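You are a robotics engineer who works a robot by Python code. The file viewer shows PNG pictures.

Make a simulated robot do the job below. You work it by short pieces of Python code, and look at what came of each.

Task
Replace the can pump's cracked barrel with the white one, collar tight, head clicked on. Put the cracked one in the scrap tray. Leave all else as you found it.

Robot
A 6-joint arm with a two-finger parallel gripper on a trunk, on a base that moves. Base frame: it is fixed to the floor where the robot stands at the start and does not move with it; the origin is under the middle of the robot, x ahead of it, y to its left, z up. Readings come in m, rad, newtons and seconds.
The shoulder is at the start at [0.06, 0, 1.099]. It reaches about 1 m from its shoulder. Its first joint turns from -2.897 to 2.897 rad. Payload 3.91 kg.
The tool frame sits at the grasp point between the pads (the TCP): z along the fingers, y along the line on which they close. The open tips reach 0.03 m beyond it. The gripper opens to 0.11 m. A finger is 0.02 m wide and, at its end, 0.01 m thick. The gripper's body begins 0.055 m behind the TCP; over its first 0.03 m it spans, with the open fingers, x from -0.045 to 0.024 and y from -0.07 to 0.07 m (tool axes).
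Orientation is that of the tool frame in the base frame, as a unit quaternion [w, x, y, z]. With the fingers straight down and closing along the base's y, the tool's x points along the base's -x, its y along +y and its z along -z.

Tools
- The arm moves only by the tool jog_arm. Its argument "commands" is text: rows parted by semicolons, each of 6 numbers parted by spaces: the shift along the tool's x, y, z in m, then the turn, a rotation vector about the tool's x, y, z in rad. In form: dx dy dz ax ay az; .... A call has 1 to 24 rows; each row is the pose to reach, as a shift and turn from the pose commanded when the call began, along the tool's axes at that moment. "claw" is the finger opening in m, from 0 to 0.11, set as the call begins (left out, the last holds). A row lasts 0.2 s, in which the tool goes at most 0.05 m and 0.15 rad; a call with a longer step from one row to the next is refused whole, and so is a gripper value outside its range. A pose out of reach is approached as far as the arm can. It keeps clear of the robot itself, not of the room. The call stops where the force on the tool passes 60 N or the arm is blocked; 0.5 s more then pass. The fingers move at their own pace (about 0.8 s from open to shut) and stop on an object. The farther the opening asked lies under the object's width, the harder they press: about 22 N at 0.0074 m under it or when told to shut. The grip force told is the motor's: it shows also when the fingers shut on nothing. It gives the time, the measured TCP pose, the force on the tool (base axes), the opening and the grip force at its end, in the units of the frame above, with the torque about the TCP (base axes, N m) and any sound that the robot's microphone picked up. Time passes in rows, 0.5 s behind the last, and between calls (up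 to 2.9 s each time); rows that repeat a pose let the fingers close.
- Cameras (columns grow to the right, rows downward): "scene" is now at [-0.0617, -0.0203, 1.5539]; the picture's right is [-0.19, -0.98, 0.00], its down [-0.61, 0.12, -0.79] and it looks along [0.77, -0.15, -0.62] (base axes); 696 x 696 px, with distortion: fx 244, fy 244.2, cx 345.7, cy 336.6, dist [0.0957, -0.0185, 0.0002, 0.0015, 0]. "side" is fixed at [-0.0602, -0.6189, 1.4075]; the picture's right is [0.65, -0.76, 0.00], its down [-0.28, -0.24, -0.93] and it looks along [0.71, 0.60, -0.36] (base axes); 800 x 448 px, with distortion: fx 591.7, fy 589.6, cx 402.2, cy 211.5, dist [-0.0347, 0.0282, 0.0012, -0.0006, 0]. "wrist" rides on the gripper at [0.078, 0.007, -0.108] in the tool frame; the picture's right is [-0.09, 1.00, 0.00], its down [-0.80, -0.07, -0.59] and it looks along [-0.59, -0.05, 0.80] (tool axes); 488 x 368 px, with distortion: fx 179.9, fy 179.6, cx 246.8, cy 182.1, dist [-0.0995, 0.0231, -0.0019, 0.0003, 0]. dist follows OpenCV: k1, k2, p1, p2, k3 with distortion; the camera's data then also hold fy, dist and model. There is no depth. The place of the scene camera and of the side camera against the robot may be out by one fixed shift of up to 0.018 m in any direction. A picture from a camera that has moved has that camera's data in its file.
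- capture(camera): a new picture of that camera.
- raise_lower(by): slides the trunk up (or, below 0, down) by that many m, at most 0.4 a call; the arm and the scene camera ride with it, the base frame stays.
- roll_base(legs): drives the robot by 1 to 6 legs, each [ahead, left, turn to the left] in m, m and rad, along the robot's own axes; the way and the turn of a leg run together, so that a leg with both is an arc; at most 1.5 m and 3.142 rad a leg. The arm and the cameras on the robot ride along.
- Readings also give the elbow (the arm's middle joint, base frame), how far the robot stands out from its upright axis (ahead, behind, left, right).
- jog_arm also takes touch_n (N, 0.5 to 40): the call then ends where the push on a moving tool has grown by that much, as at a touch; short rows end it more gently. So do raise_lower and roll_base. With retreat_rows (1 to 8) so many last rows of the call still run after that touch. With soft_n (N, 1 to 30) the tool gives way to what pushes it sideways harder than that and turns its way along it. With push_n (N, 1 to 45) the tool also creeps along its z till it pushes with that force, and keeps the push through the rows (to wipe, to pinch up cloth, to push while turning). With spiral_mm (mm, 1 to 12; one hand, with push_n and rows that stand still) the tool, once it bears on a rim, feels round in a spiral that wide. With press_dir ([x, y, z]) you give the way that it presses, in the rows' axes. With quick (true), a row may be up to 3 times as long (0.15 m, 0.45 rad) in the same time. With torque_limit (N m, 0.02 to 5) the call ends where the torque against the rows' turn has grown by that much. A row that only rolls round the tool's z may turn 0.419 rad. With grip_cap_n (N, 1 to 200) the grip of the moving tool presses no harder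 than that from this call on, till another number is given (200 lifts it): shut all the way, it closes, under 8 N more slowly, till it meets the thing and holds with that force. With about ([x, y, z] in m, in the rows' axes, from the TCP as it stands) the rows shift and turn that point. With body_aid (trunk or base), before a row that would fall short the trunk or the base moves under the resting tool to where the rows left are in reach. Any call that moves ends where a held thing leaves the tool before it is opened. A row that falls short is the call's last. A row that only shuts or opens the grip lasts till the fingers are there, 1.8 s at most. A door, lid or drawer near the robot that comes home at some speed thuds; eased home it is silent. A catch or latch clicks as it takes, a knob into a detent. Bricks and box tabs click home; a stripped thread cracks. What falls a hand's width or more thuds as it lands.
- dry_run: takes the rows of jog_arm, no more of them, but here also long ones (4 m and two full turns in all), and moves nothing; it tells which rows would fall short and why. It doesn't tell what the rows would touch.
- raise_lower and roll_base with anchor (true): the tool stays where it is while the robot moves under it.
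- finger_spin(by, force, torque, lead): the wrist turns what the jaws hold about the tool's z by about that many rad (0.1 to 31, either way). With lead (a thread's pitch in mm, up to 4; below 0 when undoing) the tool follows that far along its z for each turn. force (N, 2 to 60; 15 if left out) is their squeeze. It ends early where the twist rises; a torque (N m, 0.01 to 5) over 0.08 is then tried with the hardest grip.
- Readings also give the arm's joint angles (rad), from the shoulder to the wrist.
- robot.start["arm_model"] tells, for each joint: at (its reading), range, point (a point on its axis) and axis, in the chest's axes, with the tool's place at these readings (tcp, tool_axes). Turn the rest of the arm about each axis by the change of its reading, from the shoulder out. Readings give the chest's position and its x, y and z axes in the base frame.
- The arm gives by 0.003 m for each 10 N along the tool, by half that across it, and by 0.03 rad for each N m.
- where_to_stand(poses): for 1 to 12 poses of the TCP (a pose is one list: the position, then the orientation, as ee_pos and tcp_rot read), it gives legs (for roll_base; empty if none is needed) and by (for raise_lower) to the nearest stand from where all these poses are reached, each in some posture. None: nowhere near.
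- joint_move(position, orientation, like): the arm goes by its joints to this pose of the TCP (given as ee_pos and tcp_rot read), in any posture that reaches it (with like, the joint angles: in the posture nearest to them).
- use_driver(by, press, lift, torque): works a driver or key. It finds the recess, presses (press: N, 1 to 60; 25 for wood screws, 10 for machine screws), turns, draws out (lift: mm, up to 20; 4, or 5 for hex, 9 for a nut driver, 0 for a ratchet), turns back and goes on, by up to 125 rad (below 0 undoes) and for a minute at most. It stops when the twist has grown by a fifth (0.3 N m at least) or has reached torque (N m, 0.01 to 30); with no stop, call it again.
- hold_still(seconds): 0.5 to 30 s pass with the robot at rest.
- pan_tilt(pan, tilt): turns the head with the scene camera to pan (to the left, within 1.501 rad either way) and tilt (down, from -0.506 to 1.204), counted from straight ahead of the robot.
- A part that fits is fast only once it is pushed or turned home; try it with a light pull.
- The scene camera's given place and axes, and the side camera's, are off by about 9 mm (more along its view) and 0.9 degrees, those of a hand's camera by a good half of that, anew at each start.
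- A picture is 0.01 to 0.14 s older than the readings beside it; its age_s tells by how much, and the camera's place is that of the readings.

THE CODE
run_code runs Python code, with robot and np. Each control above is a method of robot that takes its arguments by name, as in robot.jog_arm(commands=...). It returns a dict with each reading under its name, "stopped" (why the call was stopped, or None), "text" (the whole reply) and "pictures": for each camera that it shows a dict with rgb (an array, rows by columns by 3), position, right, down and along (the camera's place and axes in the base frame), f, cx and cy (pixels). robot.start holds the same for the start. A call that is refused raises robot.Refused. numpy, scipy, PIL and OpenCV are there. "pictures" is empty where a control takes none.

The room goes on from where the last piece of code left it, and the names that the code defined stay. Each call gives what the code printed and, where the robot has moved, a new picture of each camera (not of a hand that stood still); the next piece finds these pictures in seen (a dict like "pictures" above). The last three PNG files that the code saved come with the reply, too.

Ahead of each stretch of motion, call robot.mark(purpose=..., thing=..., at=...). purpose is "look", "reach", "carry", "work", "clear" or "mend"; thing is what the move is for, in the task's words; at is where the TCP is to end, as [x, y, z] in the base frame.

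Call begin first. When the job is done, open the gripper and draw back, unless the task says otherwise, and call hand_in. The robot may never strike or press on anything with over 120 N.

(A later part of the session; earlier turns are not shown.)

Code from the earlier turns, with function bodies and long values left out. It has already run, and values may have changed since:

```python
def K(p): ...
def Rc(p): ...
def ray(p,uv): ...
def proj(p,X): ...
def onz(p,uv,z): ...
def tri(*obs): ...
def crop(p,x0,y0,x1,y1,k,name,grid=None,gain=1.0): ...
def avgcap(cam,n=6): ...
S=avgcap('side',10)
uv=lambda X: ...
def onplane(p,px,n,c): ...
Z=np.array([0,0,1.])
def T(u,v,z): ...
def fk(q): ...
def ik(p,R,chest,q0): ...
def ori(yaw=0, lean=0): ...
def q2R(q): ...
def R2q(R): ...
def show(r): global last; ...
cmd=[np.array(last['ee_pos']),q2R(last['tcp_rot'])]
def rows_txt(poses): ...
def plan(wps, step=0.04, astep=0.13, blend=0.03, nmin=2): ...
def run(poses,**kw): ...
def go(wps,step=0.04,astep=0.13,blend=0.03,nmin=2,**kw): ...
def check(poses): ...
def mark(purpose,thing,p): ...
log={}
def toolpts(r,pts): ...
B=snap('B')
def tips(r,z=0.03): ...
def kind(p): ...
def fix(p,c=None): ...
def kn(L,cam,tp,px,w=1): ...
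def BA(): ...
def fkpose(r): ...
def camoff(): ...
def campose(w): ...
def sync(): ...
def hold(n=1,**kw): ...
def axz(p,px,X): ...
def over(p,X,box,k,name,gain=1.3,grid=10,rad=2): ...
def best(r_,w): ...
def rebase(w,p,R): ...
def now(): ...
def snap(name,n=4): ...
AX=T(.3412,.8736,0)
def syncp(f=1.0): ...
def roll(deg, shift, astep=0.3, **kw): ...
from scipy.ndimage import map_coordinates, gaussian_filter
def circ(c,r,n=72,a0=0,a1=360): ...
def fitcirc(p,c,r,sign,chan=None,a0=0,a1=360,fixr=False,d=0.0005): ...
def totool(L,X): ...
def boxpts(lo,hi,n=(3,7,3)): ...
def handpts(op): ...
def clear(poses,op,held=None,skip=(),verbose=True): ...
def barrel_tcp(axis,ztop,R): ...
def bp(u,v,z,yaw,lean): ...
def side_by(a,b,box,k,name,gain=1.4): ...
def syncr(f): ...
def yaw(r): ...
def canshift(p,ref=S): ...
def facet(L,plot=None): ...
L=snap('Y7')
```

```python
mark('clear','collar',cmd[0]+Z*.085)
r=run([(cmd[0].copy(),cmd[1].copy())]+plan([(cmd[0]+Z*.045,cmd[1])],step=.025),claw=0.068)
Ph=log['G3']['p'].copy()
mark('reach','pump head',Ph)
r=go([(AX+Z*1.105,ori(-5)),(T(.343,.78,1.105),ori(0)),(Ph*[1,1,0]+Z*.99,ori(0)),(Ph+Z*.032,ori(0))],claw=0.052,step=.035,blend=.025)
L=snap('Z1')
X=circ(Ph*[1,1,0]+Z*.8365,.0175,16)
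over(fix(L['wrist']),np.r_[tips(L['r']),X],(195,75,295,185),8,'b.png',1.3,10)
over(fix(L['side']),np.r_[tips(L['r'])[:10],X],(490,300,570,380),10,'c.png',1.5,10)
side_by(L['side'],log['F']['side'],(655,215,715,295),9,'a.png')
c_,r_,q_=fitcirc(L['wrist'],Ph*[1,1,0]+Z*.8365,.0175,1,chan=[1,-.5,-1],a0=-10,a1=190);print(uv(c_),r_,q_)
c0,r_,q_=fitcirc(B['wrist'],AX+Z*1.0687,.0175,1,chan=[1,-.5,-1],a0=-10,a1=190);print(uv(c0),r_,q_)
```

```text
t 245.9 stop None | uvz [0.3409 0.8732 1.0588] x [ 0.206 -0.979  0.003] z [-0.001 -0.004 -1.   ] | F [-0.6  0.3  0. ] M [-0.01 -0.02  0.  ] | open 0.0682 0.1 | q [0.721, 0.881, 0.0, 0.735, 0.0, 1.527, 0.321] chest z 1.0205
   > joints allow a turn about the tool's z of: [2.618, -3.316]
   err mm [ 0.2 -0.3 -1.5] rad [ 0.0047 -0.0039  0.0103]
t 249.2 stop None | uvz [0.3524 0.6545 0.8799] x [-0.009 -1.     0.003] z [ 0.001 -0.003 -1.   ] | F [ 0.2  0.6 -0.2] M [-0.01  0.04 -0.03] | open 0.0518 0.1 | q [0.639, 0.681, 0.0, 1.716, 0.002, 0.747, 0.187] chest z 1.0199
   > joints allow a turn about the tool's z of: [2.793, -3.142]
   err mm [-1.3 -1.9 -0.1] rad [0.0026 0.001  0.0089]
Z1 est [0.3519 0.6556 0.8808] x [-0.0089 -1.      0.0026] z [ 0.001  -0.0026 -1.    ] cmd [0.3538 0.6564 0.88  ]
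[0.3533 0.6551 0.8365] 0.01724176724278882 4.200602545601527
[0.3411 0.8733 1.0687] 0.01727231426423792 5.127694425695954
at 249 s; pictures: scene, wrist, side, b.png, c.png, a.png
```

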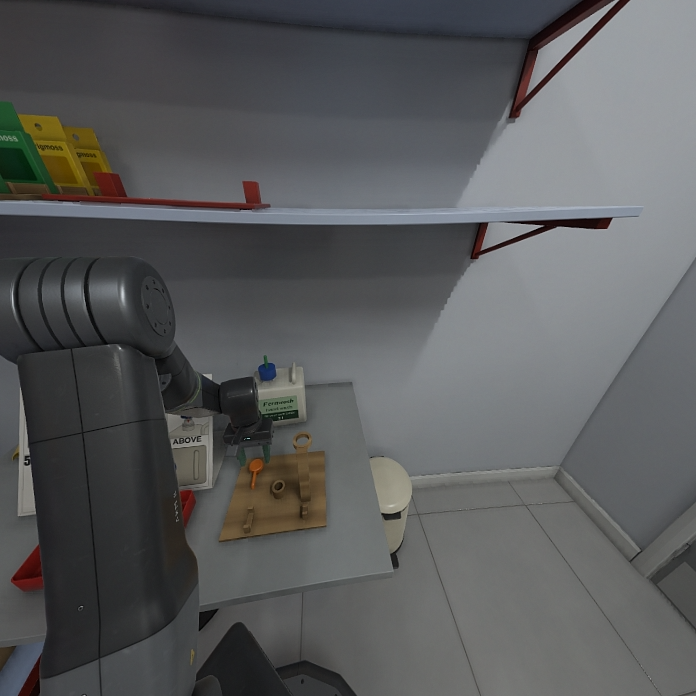

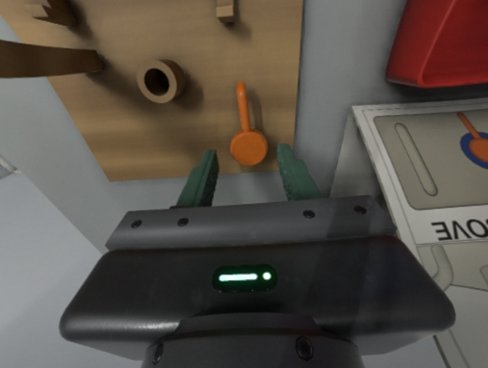

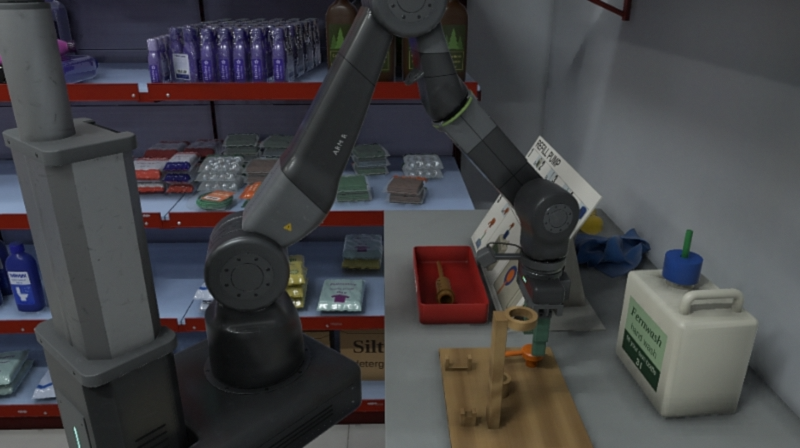

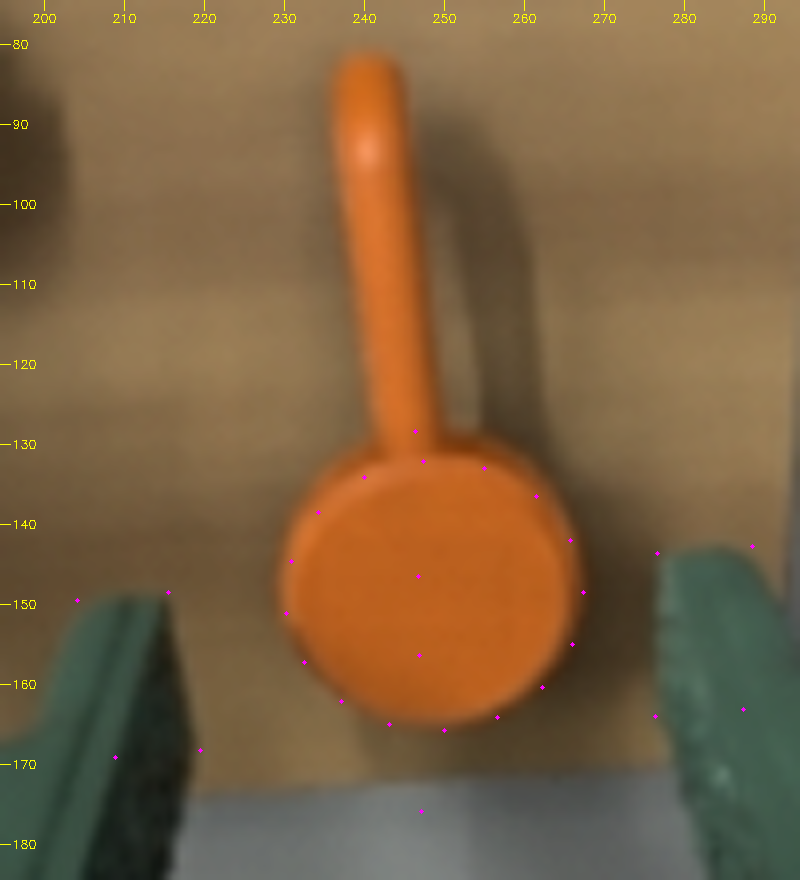

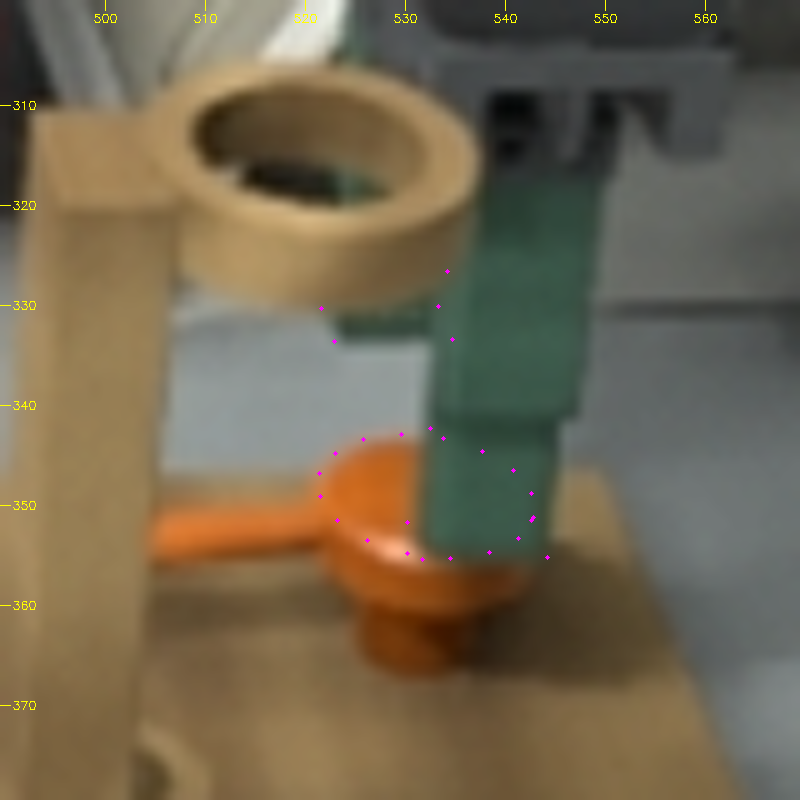

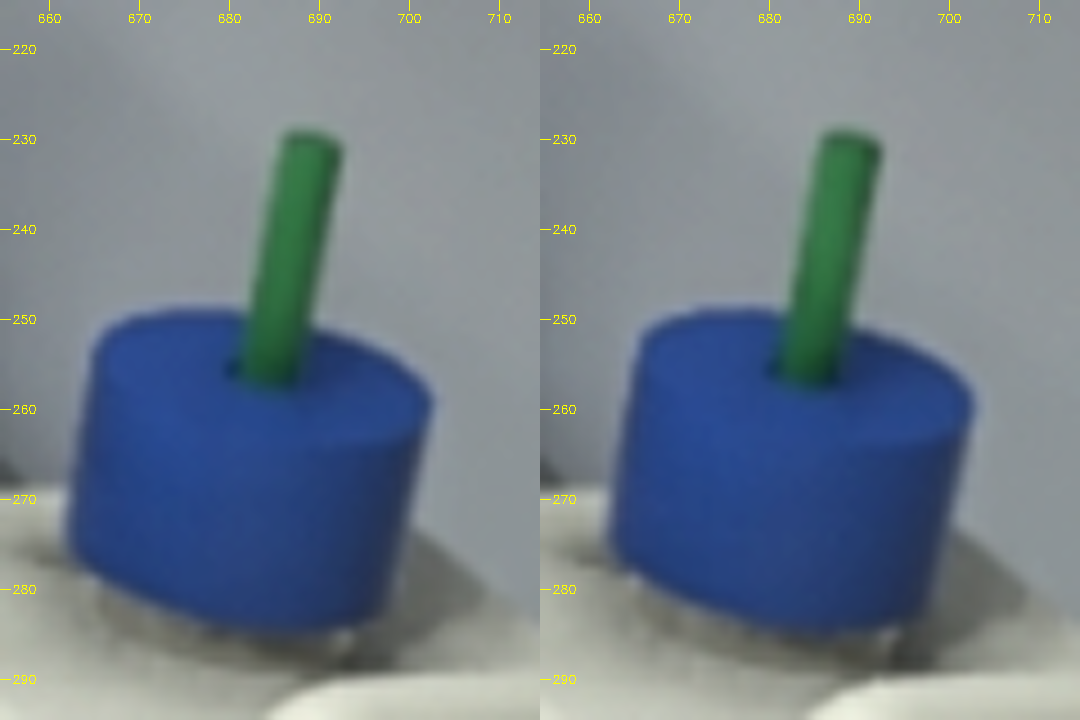

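```python
syncp(.8)
r=go([(T(.3534,.6559,.8478),ori(0))],step=.012)
r=hold(1,claw=0.0)
L=snap('Z2')
side_by(L['wrist'],log['G3']['wrist'],(210,80,285,195),7,'c.png',1.2)
mark('carry','pump head',AX+Z*1.08)
r=go([(cmd[0]+Z*.02,cmd[1])],step=.006,touch_n=5)
if not r['stopped']:
    Pe=log['E']['p'].copy();Pe[2]=1.099
    r=go([(cmd[0]*[1,1,0]+Z*.99,ori(0)),(T(.343,.77,1.115),ori(0)),(Pe+Z*.016,ori(0)),(Pe,ori(0))],step=.035,blend=.02)
L=snap('Z3')
side_by(L['side'],log['E']['side'],(650,195,715,290),9,'a.png')
side_by(L['wrist'],log['D']['wrist'],(210,80,285,195),8,'b.png',1.3)
```

```text
t 250.6 stop None | uvz [0.3526 0.6585 0.8472] x [-0.009 -1.     0.004] z [ 0.    -0.004 -1.   ] | F [ 0.6  0.2 -0.4] M [-0.03 -0.01 -0.01] | open 0.0518 0.1 | q [0.641, 0.754, 0.0, 1.721, 0.002, 0.67, 0.187] chest z 1.0199
   > joints allow a turn about the tool's z of: [2.793, -3.142]
   err mm [-0.8  2.6 -0.6] rad [0.0045 0.0002 0.0089]
t 251.5 stop None | uvz [0.3521 0.6579 0.8465] x [-0.01 -1.    0.  ] z [ 0.  0. -1.] | F [ 0.2 -0.4  3.4] M [-0.   -0.06  0.02] | open 0.035 21.4 | q [0.639, 0.752, 0.0, 1.723, 0.0, 0.665, 0.19] chest z 1.02
   > mean force: [-0.13, 0.01, 1.4]
   > joints allow a turn about the tool's z of: [2.793, -3.142]
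   err mm [-1.3  2.  -1.3] rad [0.     0.     0.0097]
Z2 est [0.3523 0.6579 0.8479] x [-0.0097 -1.      0.    ] z [ 0.  0. -1.] cmd [0.3534 0.6559 0.8478]
t 253.1 stop None | uvz [0.3539 0.6571 0.8667] x [-0.01 -1.    0.  ] z [ 0.  0. -1.] | F [ 0.5 -0.5 -0.5] M [-0.02 -0.01  0.  ] | open 0.035 22.2 | q [0.639, 0.71, 0.0, 1.719, 0.0, 0.71, 0.188] chest z 1.0199
   > joints allow a turn about the tool's z of: [2.793, -3.142]
   err mm [ 0.5  1.2 -1.1] rad [0.     0.     0.0097]
t 256.1 stop None | uvz [0.3425 0.8738 1.0985] x [-0.01 -1.    0.  ] z [ 0.  0. -1.] | F [-0.1  0.9 -0.2] M [ 0.01 -0.02  0.01] | open 0.035 21.7 | q [0.719, 0.866, 0.0, 0.653, 0.0, 1.621, 0.108] chest z 1.0199
   > joints allow a turn about the tool's z of: [2.793, -2.967]
   err mm [ 2.2  0.1 -0.5] rad [0.     0.     0.0097]
Z3 est [0.3416 0.8743 1.0982] x [-0.0097 -1.      0.    ] z [ 0.  0. -1.] cmd [0.3403 0.8737 1.099 ]
at 256 s; pictures: scene, wrist, side, c.png, a.png, b.png
```

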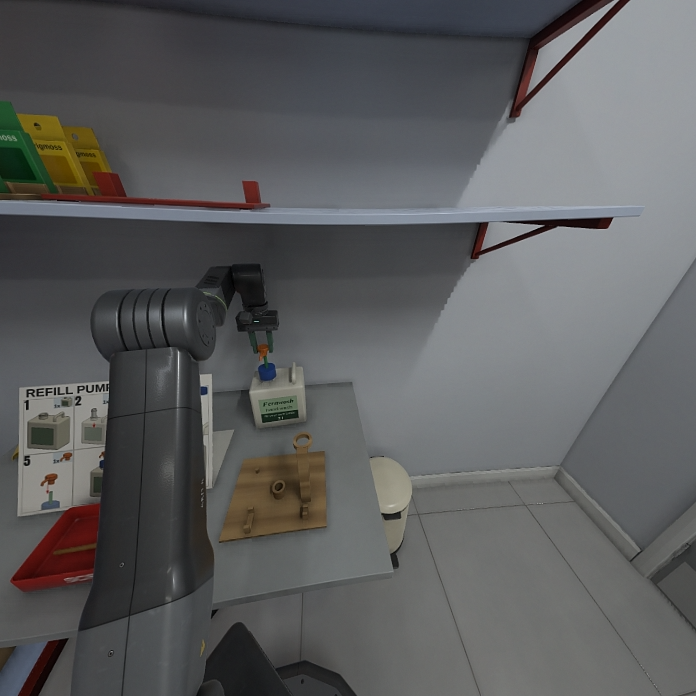

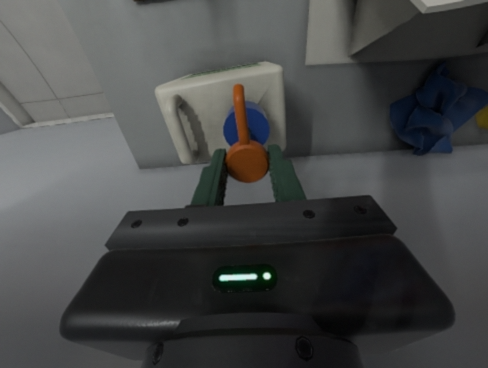

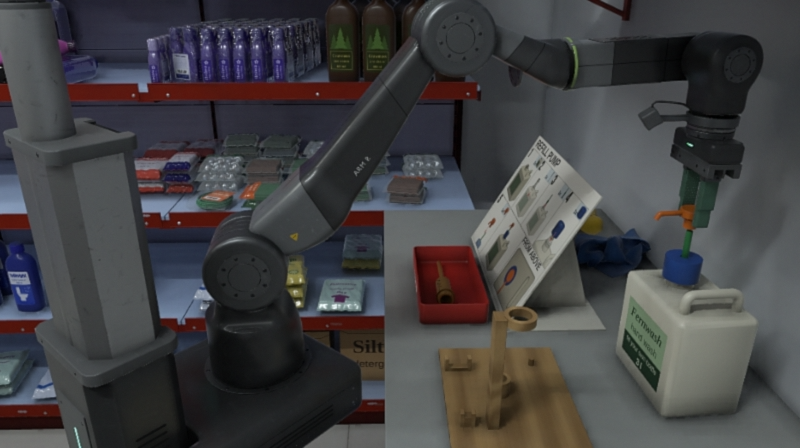

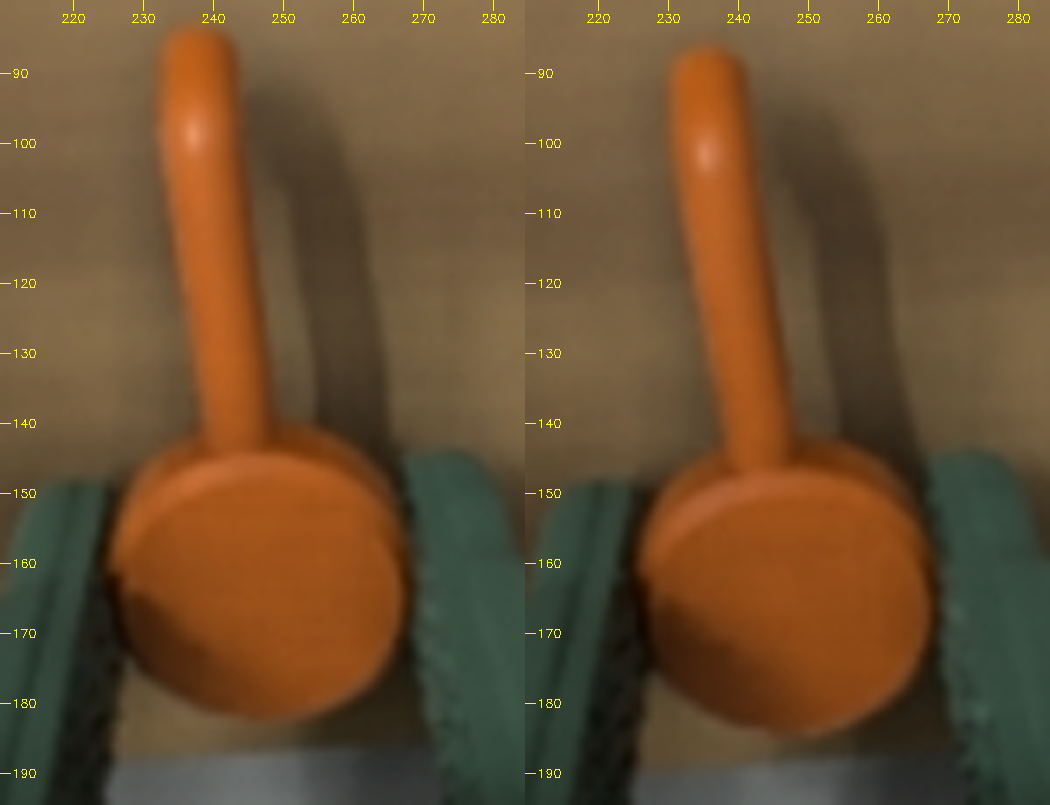

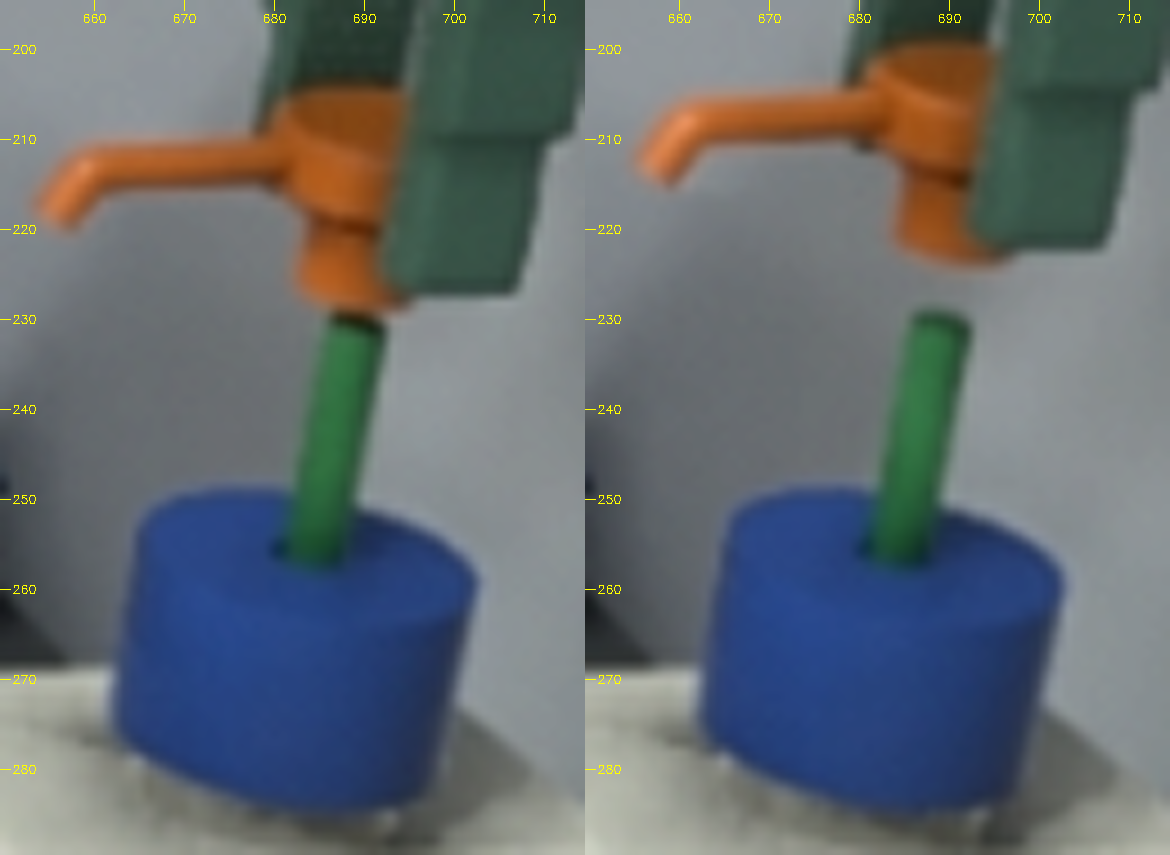

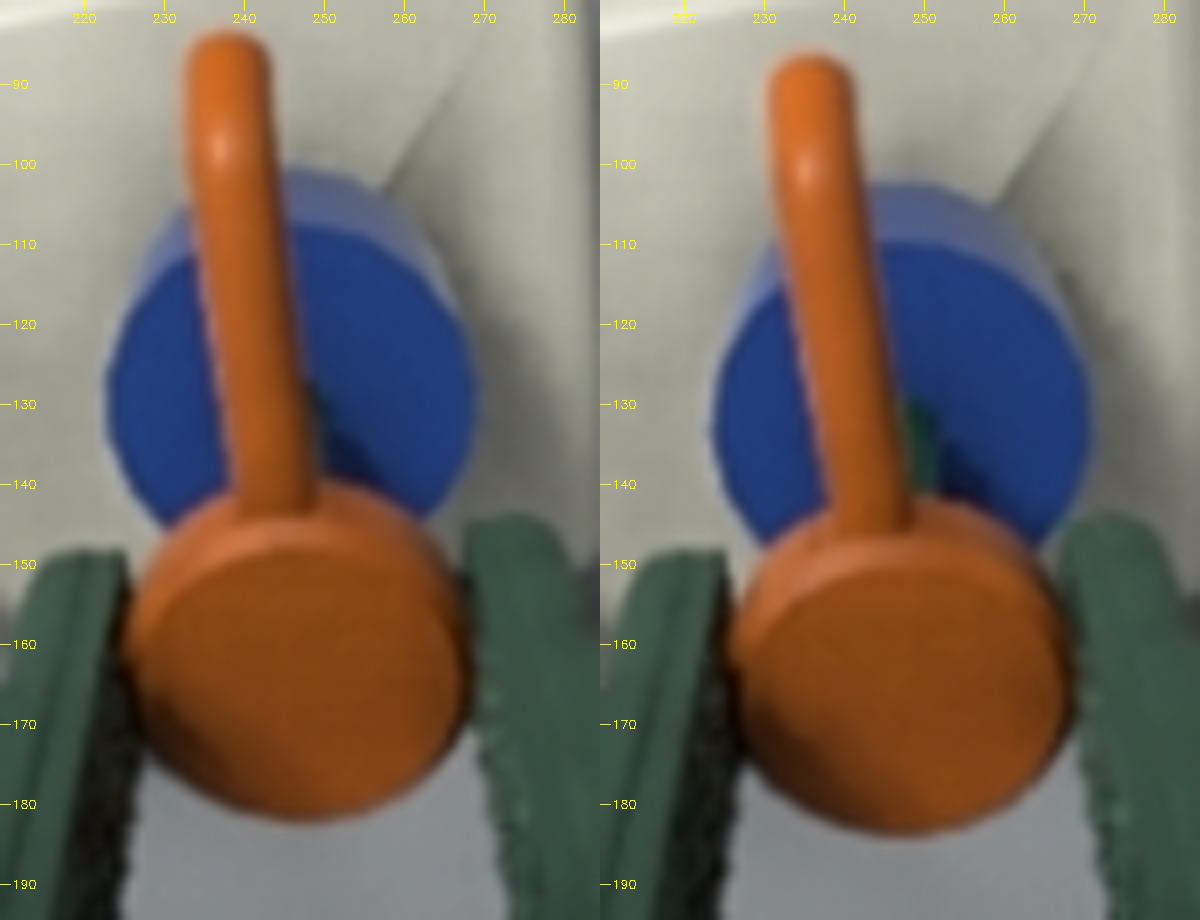

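```python
def ledge(p,rows,x0=676,x1=688):
    g=p['rgb'].astype(float)@np.array([1,0,-1.]);o=[]
    for y in rows:
        v=g[y,x0:x1];th=(v[:2].mean()+v.max())/2;i=np.argmax(v>th);o.append(x0+i-1+(th-v[i-1])/(v[i]-v[i-1])+0.197*(y-230))
    return np.round(o,2)
print('now',ledge(L['side'],range(221,226)),'E',ledge(log['E']['side'],range(216,221),678,690),'D',ledge(log['D']['side'],range(226,231)),'orig',ledge(S,range(233,238),675,686))
mark('work','pump head',AX+Z*1.078)
p1=cmd[0]+T(-.0007,.0005,0)
zs=[1.098,1.0965,1.095,1.0935,1.092,1.090,1.088,1.086,1.084,1.082,1.080,1.078]
r=run([(p1*[1,1,0]+Z*z_,cmd[1]) for z_ in zs],touch_n=4)
L=snap('Z4')
side_by(L['side'],log['D']['side'],(650,195,715,290),9,'a.png')
side_by(L['wrist'],log['D']['wrist'],(210,80,285,195),8,'b.png',1.3)
```

```text
now [681.56 681.52 681.46 681.49 681.64] E [681.87 681.93 681.96 682.03 682.16] D [682.88 682.94 682.9  682.97 683.11] orig [682.3  682.32 682.34 682.37 682.62]
t 258.5 stop stopped in row 9: the force on the tool changed by as much as was asked; the commanded pose now lies on the row's line, as far along as the tool got | uvz [0.3414 0.8739 1.0856] x [-0.01  -1.     0.001] z [-0.003 -0.001 -1.   ] | F [-0.8  0.6 -0.3] M [-0.03 -0.01 -0.01] | open 0.035 21.9 | q [0.719, 0.871, 0.0, 0.677, -0.002, 1.592, 0.11] chest z 1.0184
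   > joints allow a turn about the tool's z of: [2.793, -2.967]
   > stopped in row 9: the force on the tool changed by as much as was asked; the commanded pose now lies on the row's line, as far along as the tool got
Z4 est [0.3412 0.8748 1.0861] x [-0.0097 -1.      0.001 ] z [-0.0026 -0.001  -1.    ] cmd [0.3412 0.8748 1.0861]
at 258 s; pictures: scene, wrist, side, a.png, b.png
```

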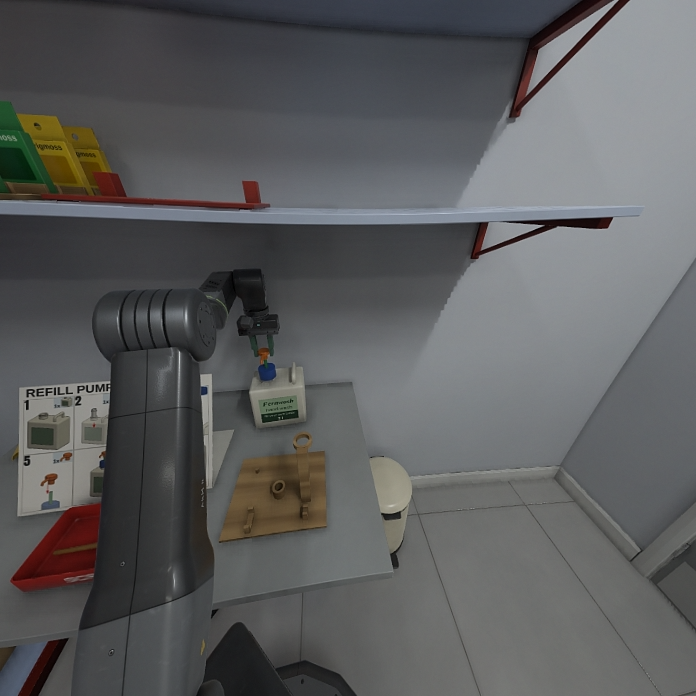

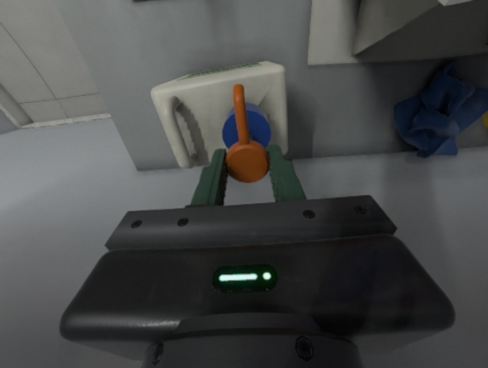

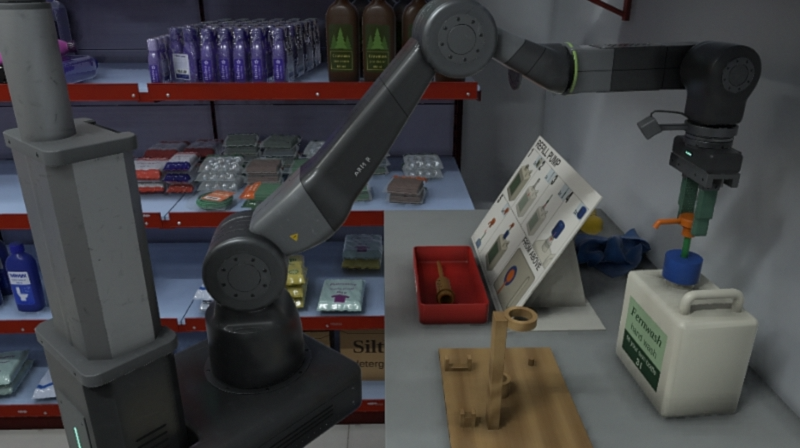

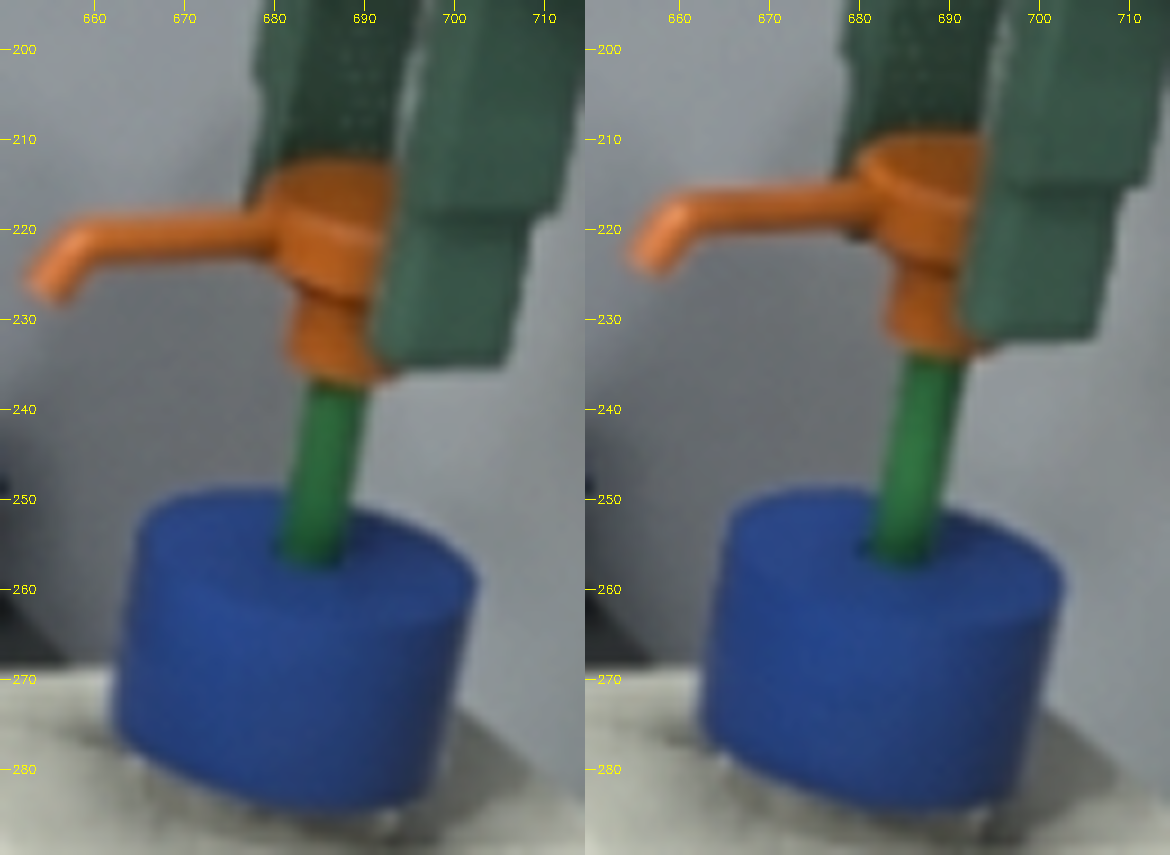

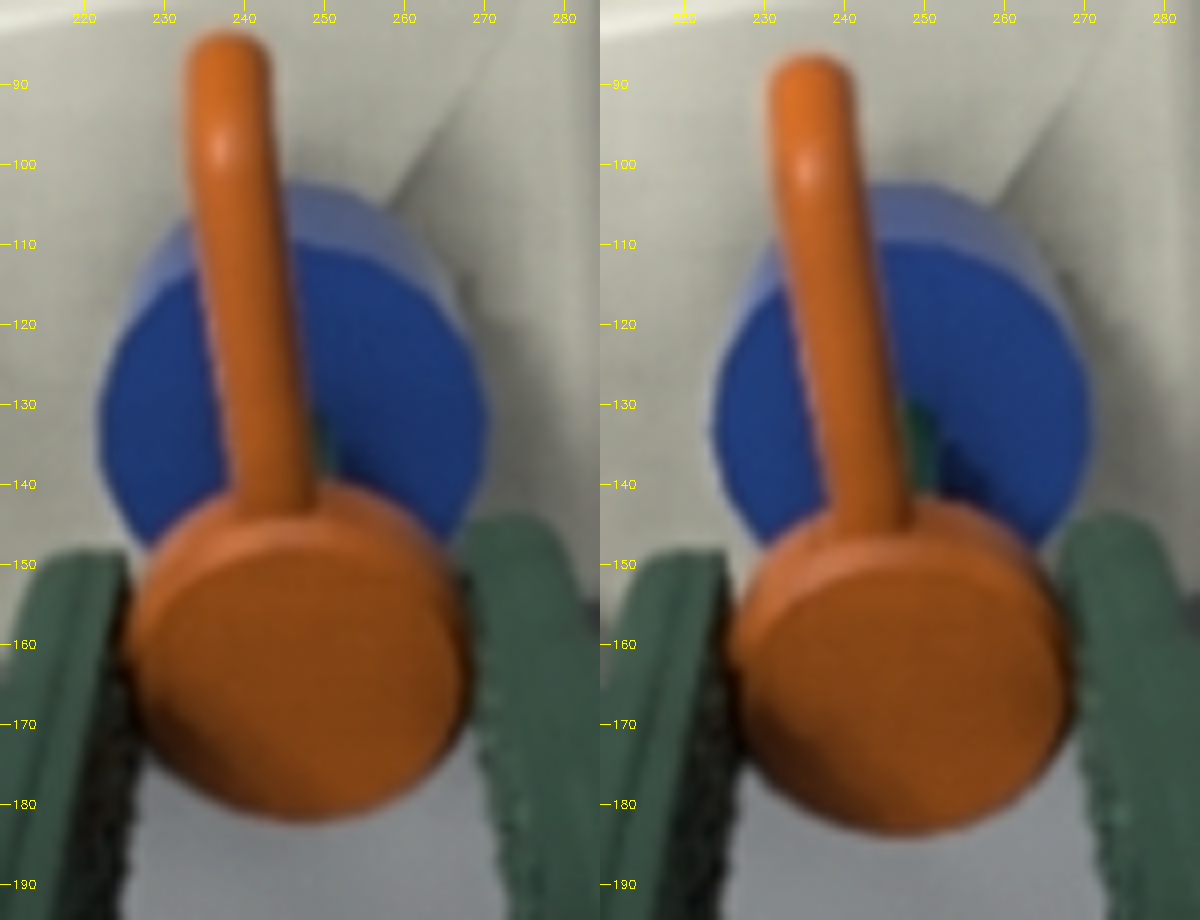

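```python
p1=cmd[0]+T(-.0004,.0003,0)
zs=[1.0855,1.0845,1.0835,1.0825,1.0815,1.0805,1.0795,1.0785,1.078]
r=run([(p1*[1,1,0]+Z*z_,cmd[1]) for z_ in zs],touch_n=28)
L=snap('Z5')
side_by(L['side'],log['headgrip']['side'],(650,195,715,290),9,'a.png')
side_by(L['wrist'],log['Z4']['wrist'],(210,80,285,195),8,'b.png',1.3)
```

```text
t 260.8 stop None | uvz [0.3403 0.8745 1.0826] x [-0.01  -1.    -0.001] z [-0.002  0.001 -1.   ] | F [0.2 0.2 6.6] M [ 0.03 -0.04  0.01] | open 0.035 22.5 | q [0.721, 0.874, 0.0, 0.682, -0.002, 1.581, 0.108] chest z 1.0184
   > joints allow a turn about the tool's z of: [2.793, -2.967]
   err mm [-0.5 -0.6  4.6] rad [-0.0018  0.0008  0.    ]
Z5 est [0.3401 0.8755 1.082 ] x [-0.0097 -1.     -0.0008] z [-0.0018  0.0008 -1.    ] cmd [0.3408 0.8751 1.078 ]
at 261 s; pictures: scene, wrist, side, a.png, b.png
```

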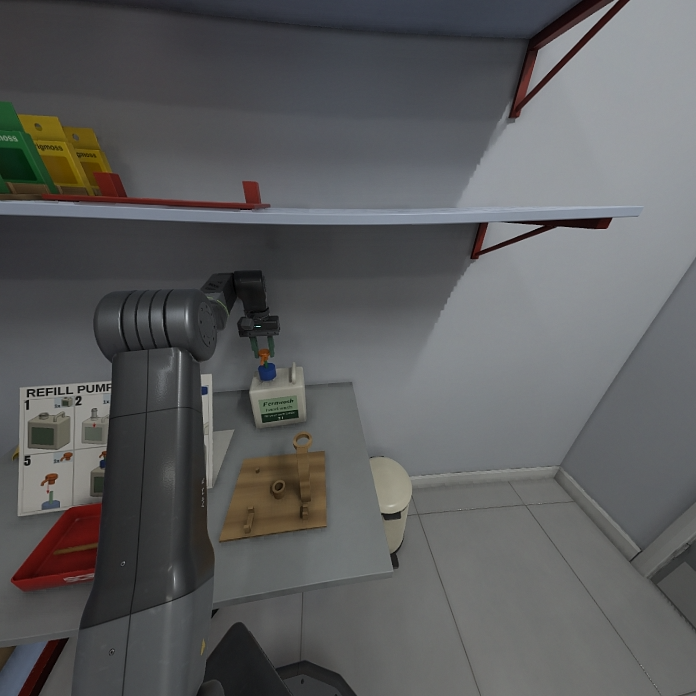

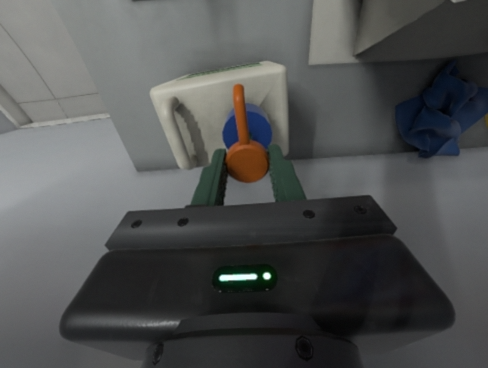

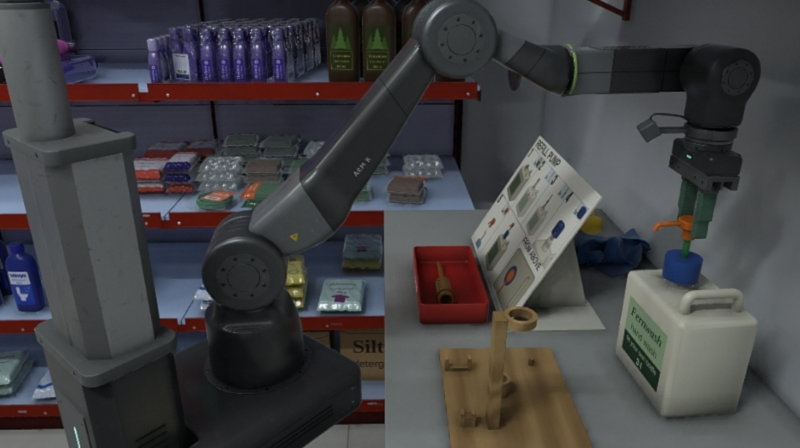

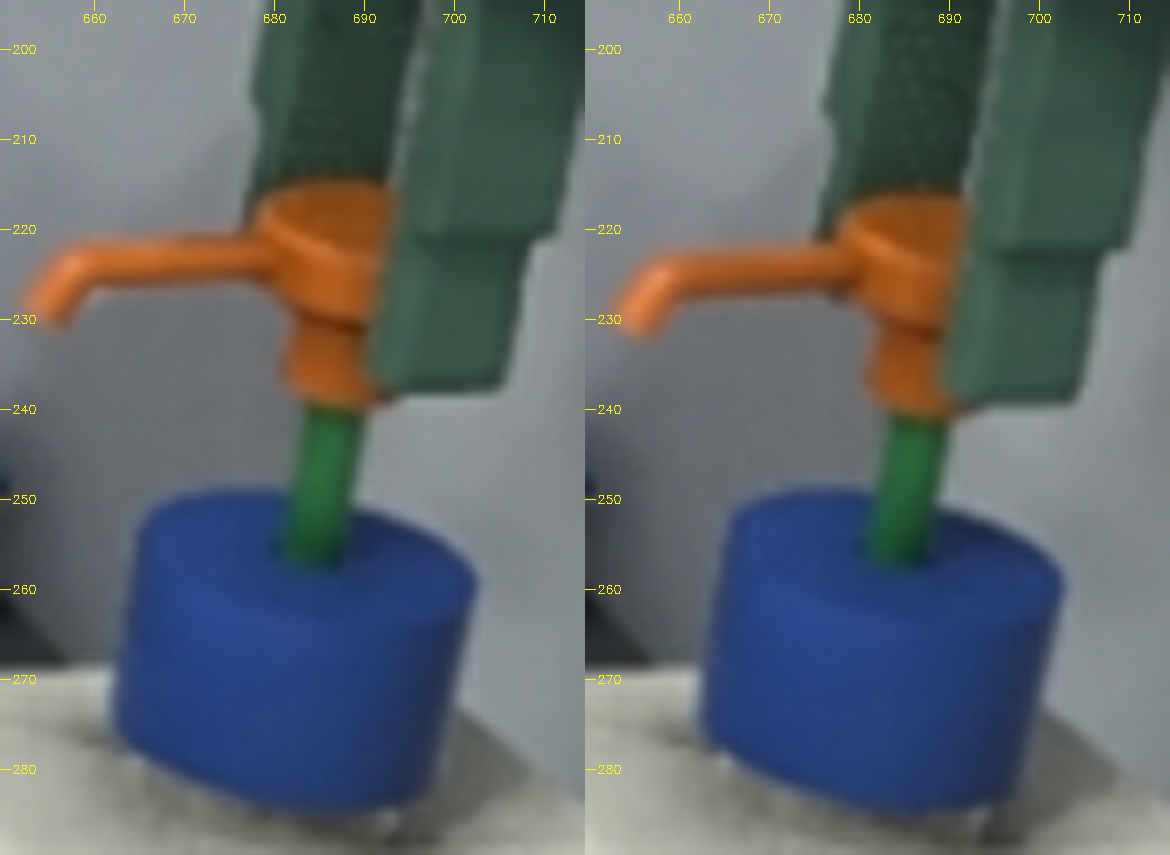

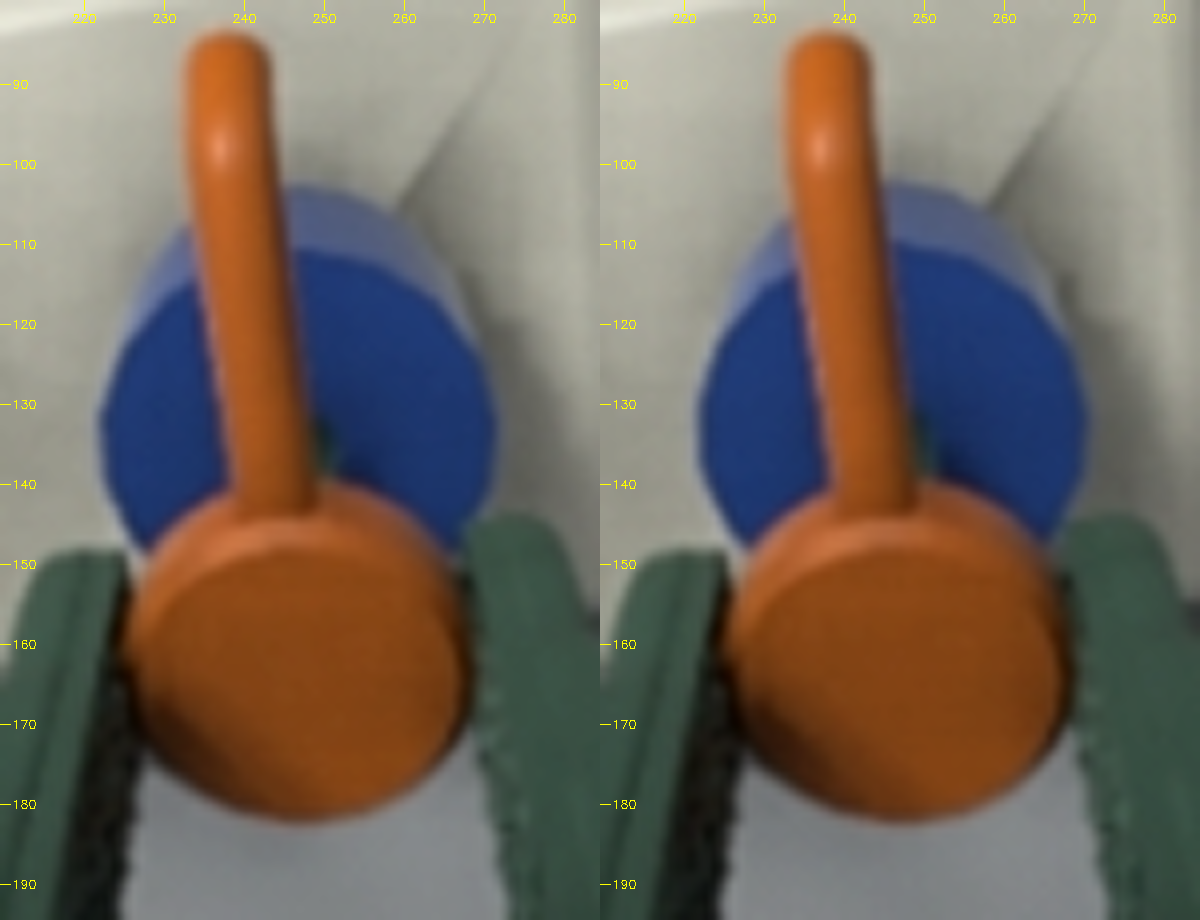

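```python
print(cmd, uv(cmd[0]))
print(list(log.keys()))
```

```text
[array([ 0.8392, -0.4215,  1.078 ]), array([[-0.677 ,  0.736 , -0.0026],
       [ 0.736 ,  0.677 , -0.001 ],
       [ 0.001 , -0.0026, -1.    ]])] [0.3408 0.8751 1.078 ]
['A', 'B', 'C', 'headgrip', 'D', 'E', 'F', 'G', 'G2', 'G3', 'H', 'collargrip', 'I', 'J', 'K', 'K2', 'K3', 'K4', 'K5', 'K6', 'M', 'colplace', 'N', 'plgrip', 'O', 'P', 'Q', 'Q2', 'Q3', 'plrel', 'R', 'R2', 'oldgrip', 'S1', 'S2', 'T1', 'T2', 'T3', 'U1', 'U2', 'newgrip', 'V1', 'V2', 'V3', 'V4', 'W1', 'W2', 'W3', 'W4', 'W5', 'X1', 'X2', 'X3', 'X4', 'X5', 'X6', 'Y1', 'Y2', 'Y3', 'Y4', 'Y5', 'Y6', 'Y7', 'Z1', 'Z2', 'Z3', 'Z4', 'Z5']
at 261 s; pictures: none, as the robot has not moved
```

```python
p0=cmd[0].copy();R0=cmd[1].copy()
mark('work','pump head',p0+np.array([0,0,0.0022]))
r=run([(p0-np.array([0,0,0.001*i]),R0) for i in range(1,6)],touch_n=20)
L=snap('Z6')
side_by(L['side'],log['headgrip']['side'],(650,195,715,290),9,'a.png')
print(canshift(L['side']))
```

```text
t 262.1 stop None | uvz [0.341  0.8764 1.0806] x [-0.005 -1.    -0.004] z [ 0.002  0.004 -1.   ] | F [ 0.8  0.5 11.3] M [ 0.06 -0.03  0.  ] | open 0.035 21.9 | q [0.721, 0.874, 0.0, 0.689, -0.002, 1.573, 0.106] chest z 1.0196
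   > joints allow a turn about the tool's z of: [2.793, -2.967]
   > heard: snap
   err mm [0.2 1.2 7.6] rad [-0.0047  0.0043 -0.0045]
Z6 est [0.3407 0.8753 1.0806] x [-0.0052 -1.     -0.0037] z [ 0.0016  0.0036 -1.    ] cmd [0.3408 0.8751 1.073 ]
[(-0.17, -0.04), (-0.16, -0.07), (-0.16, 0.04)]
at 262 s; pictures: scene, wrist, side, a.png
```

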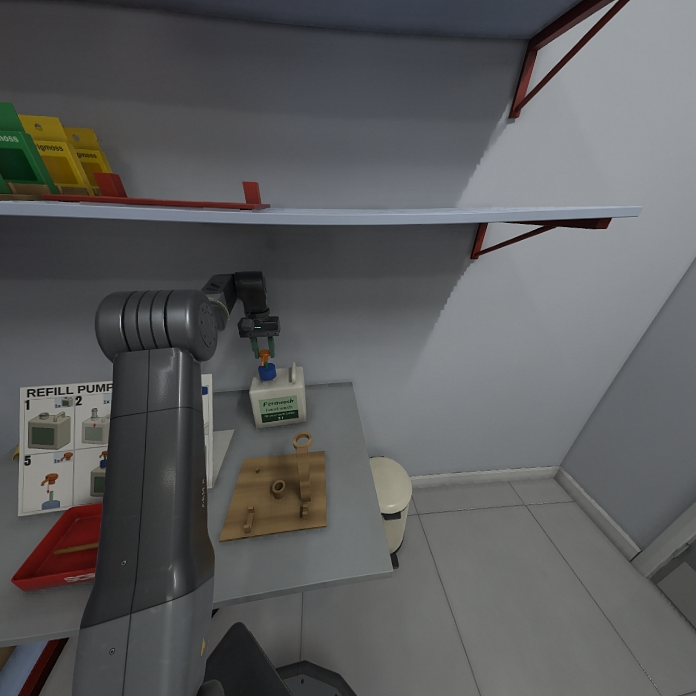

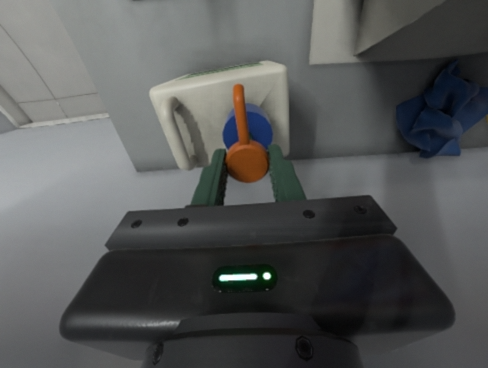

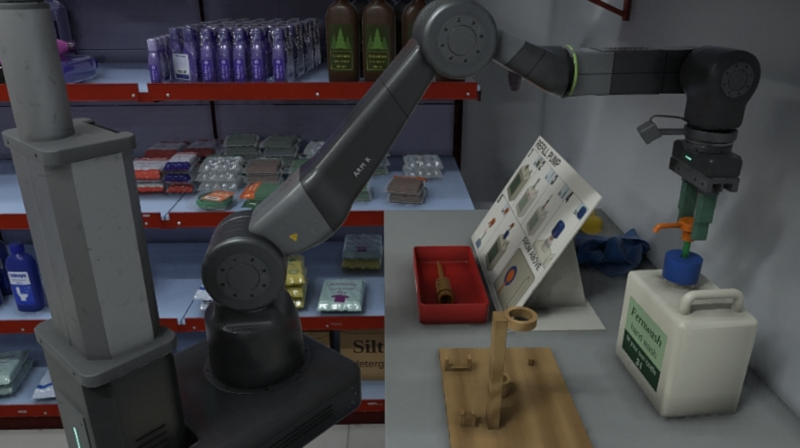

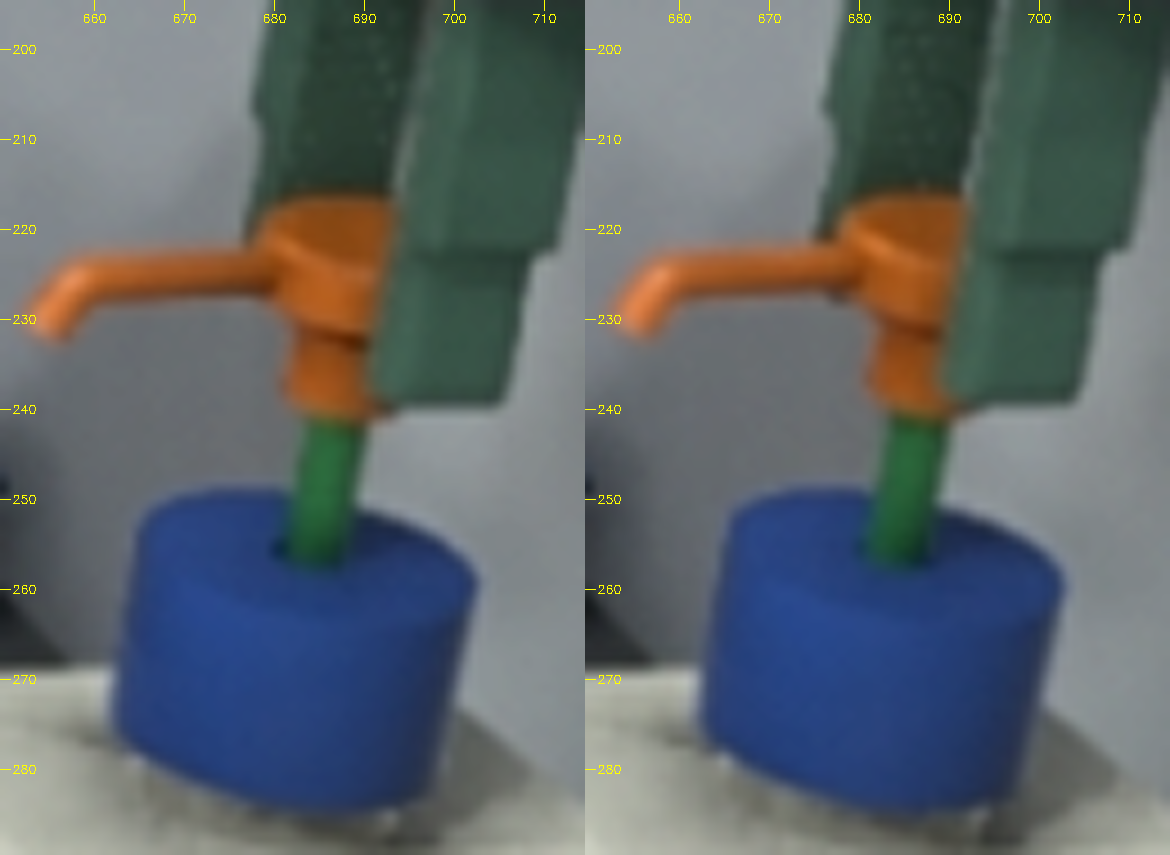

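```python
for k in ['C','headgrip','D','E','Z4','Z5','Z6']:
    l=log[k];r=l['r']
    print(k,r['clock'],uv(np.array(r['ee_pos'])),uv(np.array(r['ft_force'])).round(2),r['stopped'],r['opening'], uv(l['cmd'][0]) if 'cmd' in l else None)
    print('    ',[x for x in r['text'].split('\n') if 'heard' in x or 'mean' in x])
side_by(log['D']['side'],log['E']['side'],(650,175,715,290),8,'a.png')
```

```text
C 13.7 [0.341  0.8727 1.0805] [0.47 0.83 0.3 ] None 0.055 None
     []
headgrip 14.9 [0.3411 0.8738 1.0803] [0.01 0.28 0.4 ] None 0.0345 None
     ['mean force: [0.01, 0.14, 0.27]']
D 16.7 [0.3414 0.874  1.0915] [-0.36 -0.19 -2.8 ] None 0.0345 None
     []
E 18.5 [0.3403 0.8737 1.1089] [-0.5  -0.05  0.3 ] None 0.0345 None
     ['heard: pop']
Z4 258.5 [0.3412 0.8748 1.0861] [-0.82  0.61 -0.3 ] stopped in row 9: the force on the tool changed by as much as was asked; the commanded pose now lies on the row's line, as far along as the tool got 0.035 [0.3412 0.8748 1.0861]
     []
Z5 260.8 [0.3401 0.8755 1.082 ] [0.22 0.2  6.6 ] None 0.035 [0.3408 0.8751 1.078 ]
     []
Z6 262.1 [0.3407 0.8753 1.0806] [ 0.8   0.45 11.3 ] None 0.035 [0.3408 0.8751 1.073 ]
     ['heard: snap']
at 262 s; pictures: a.png
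```

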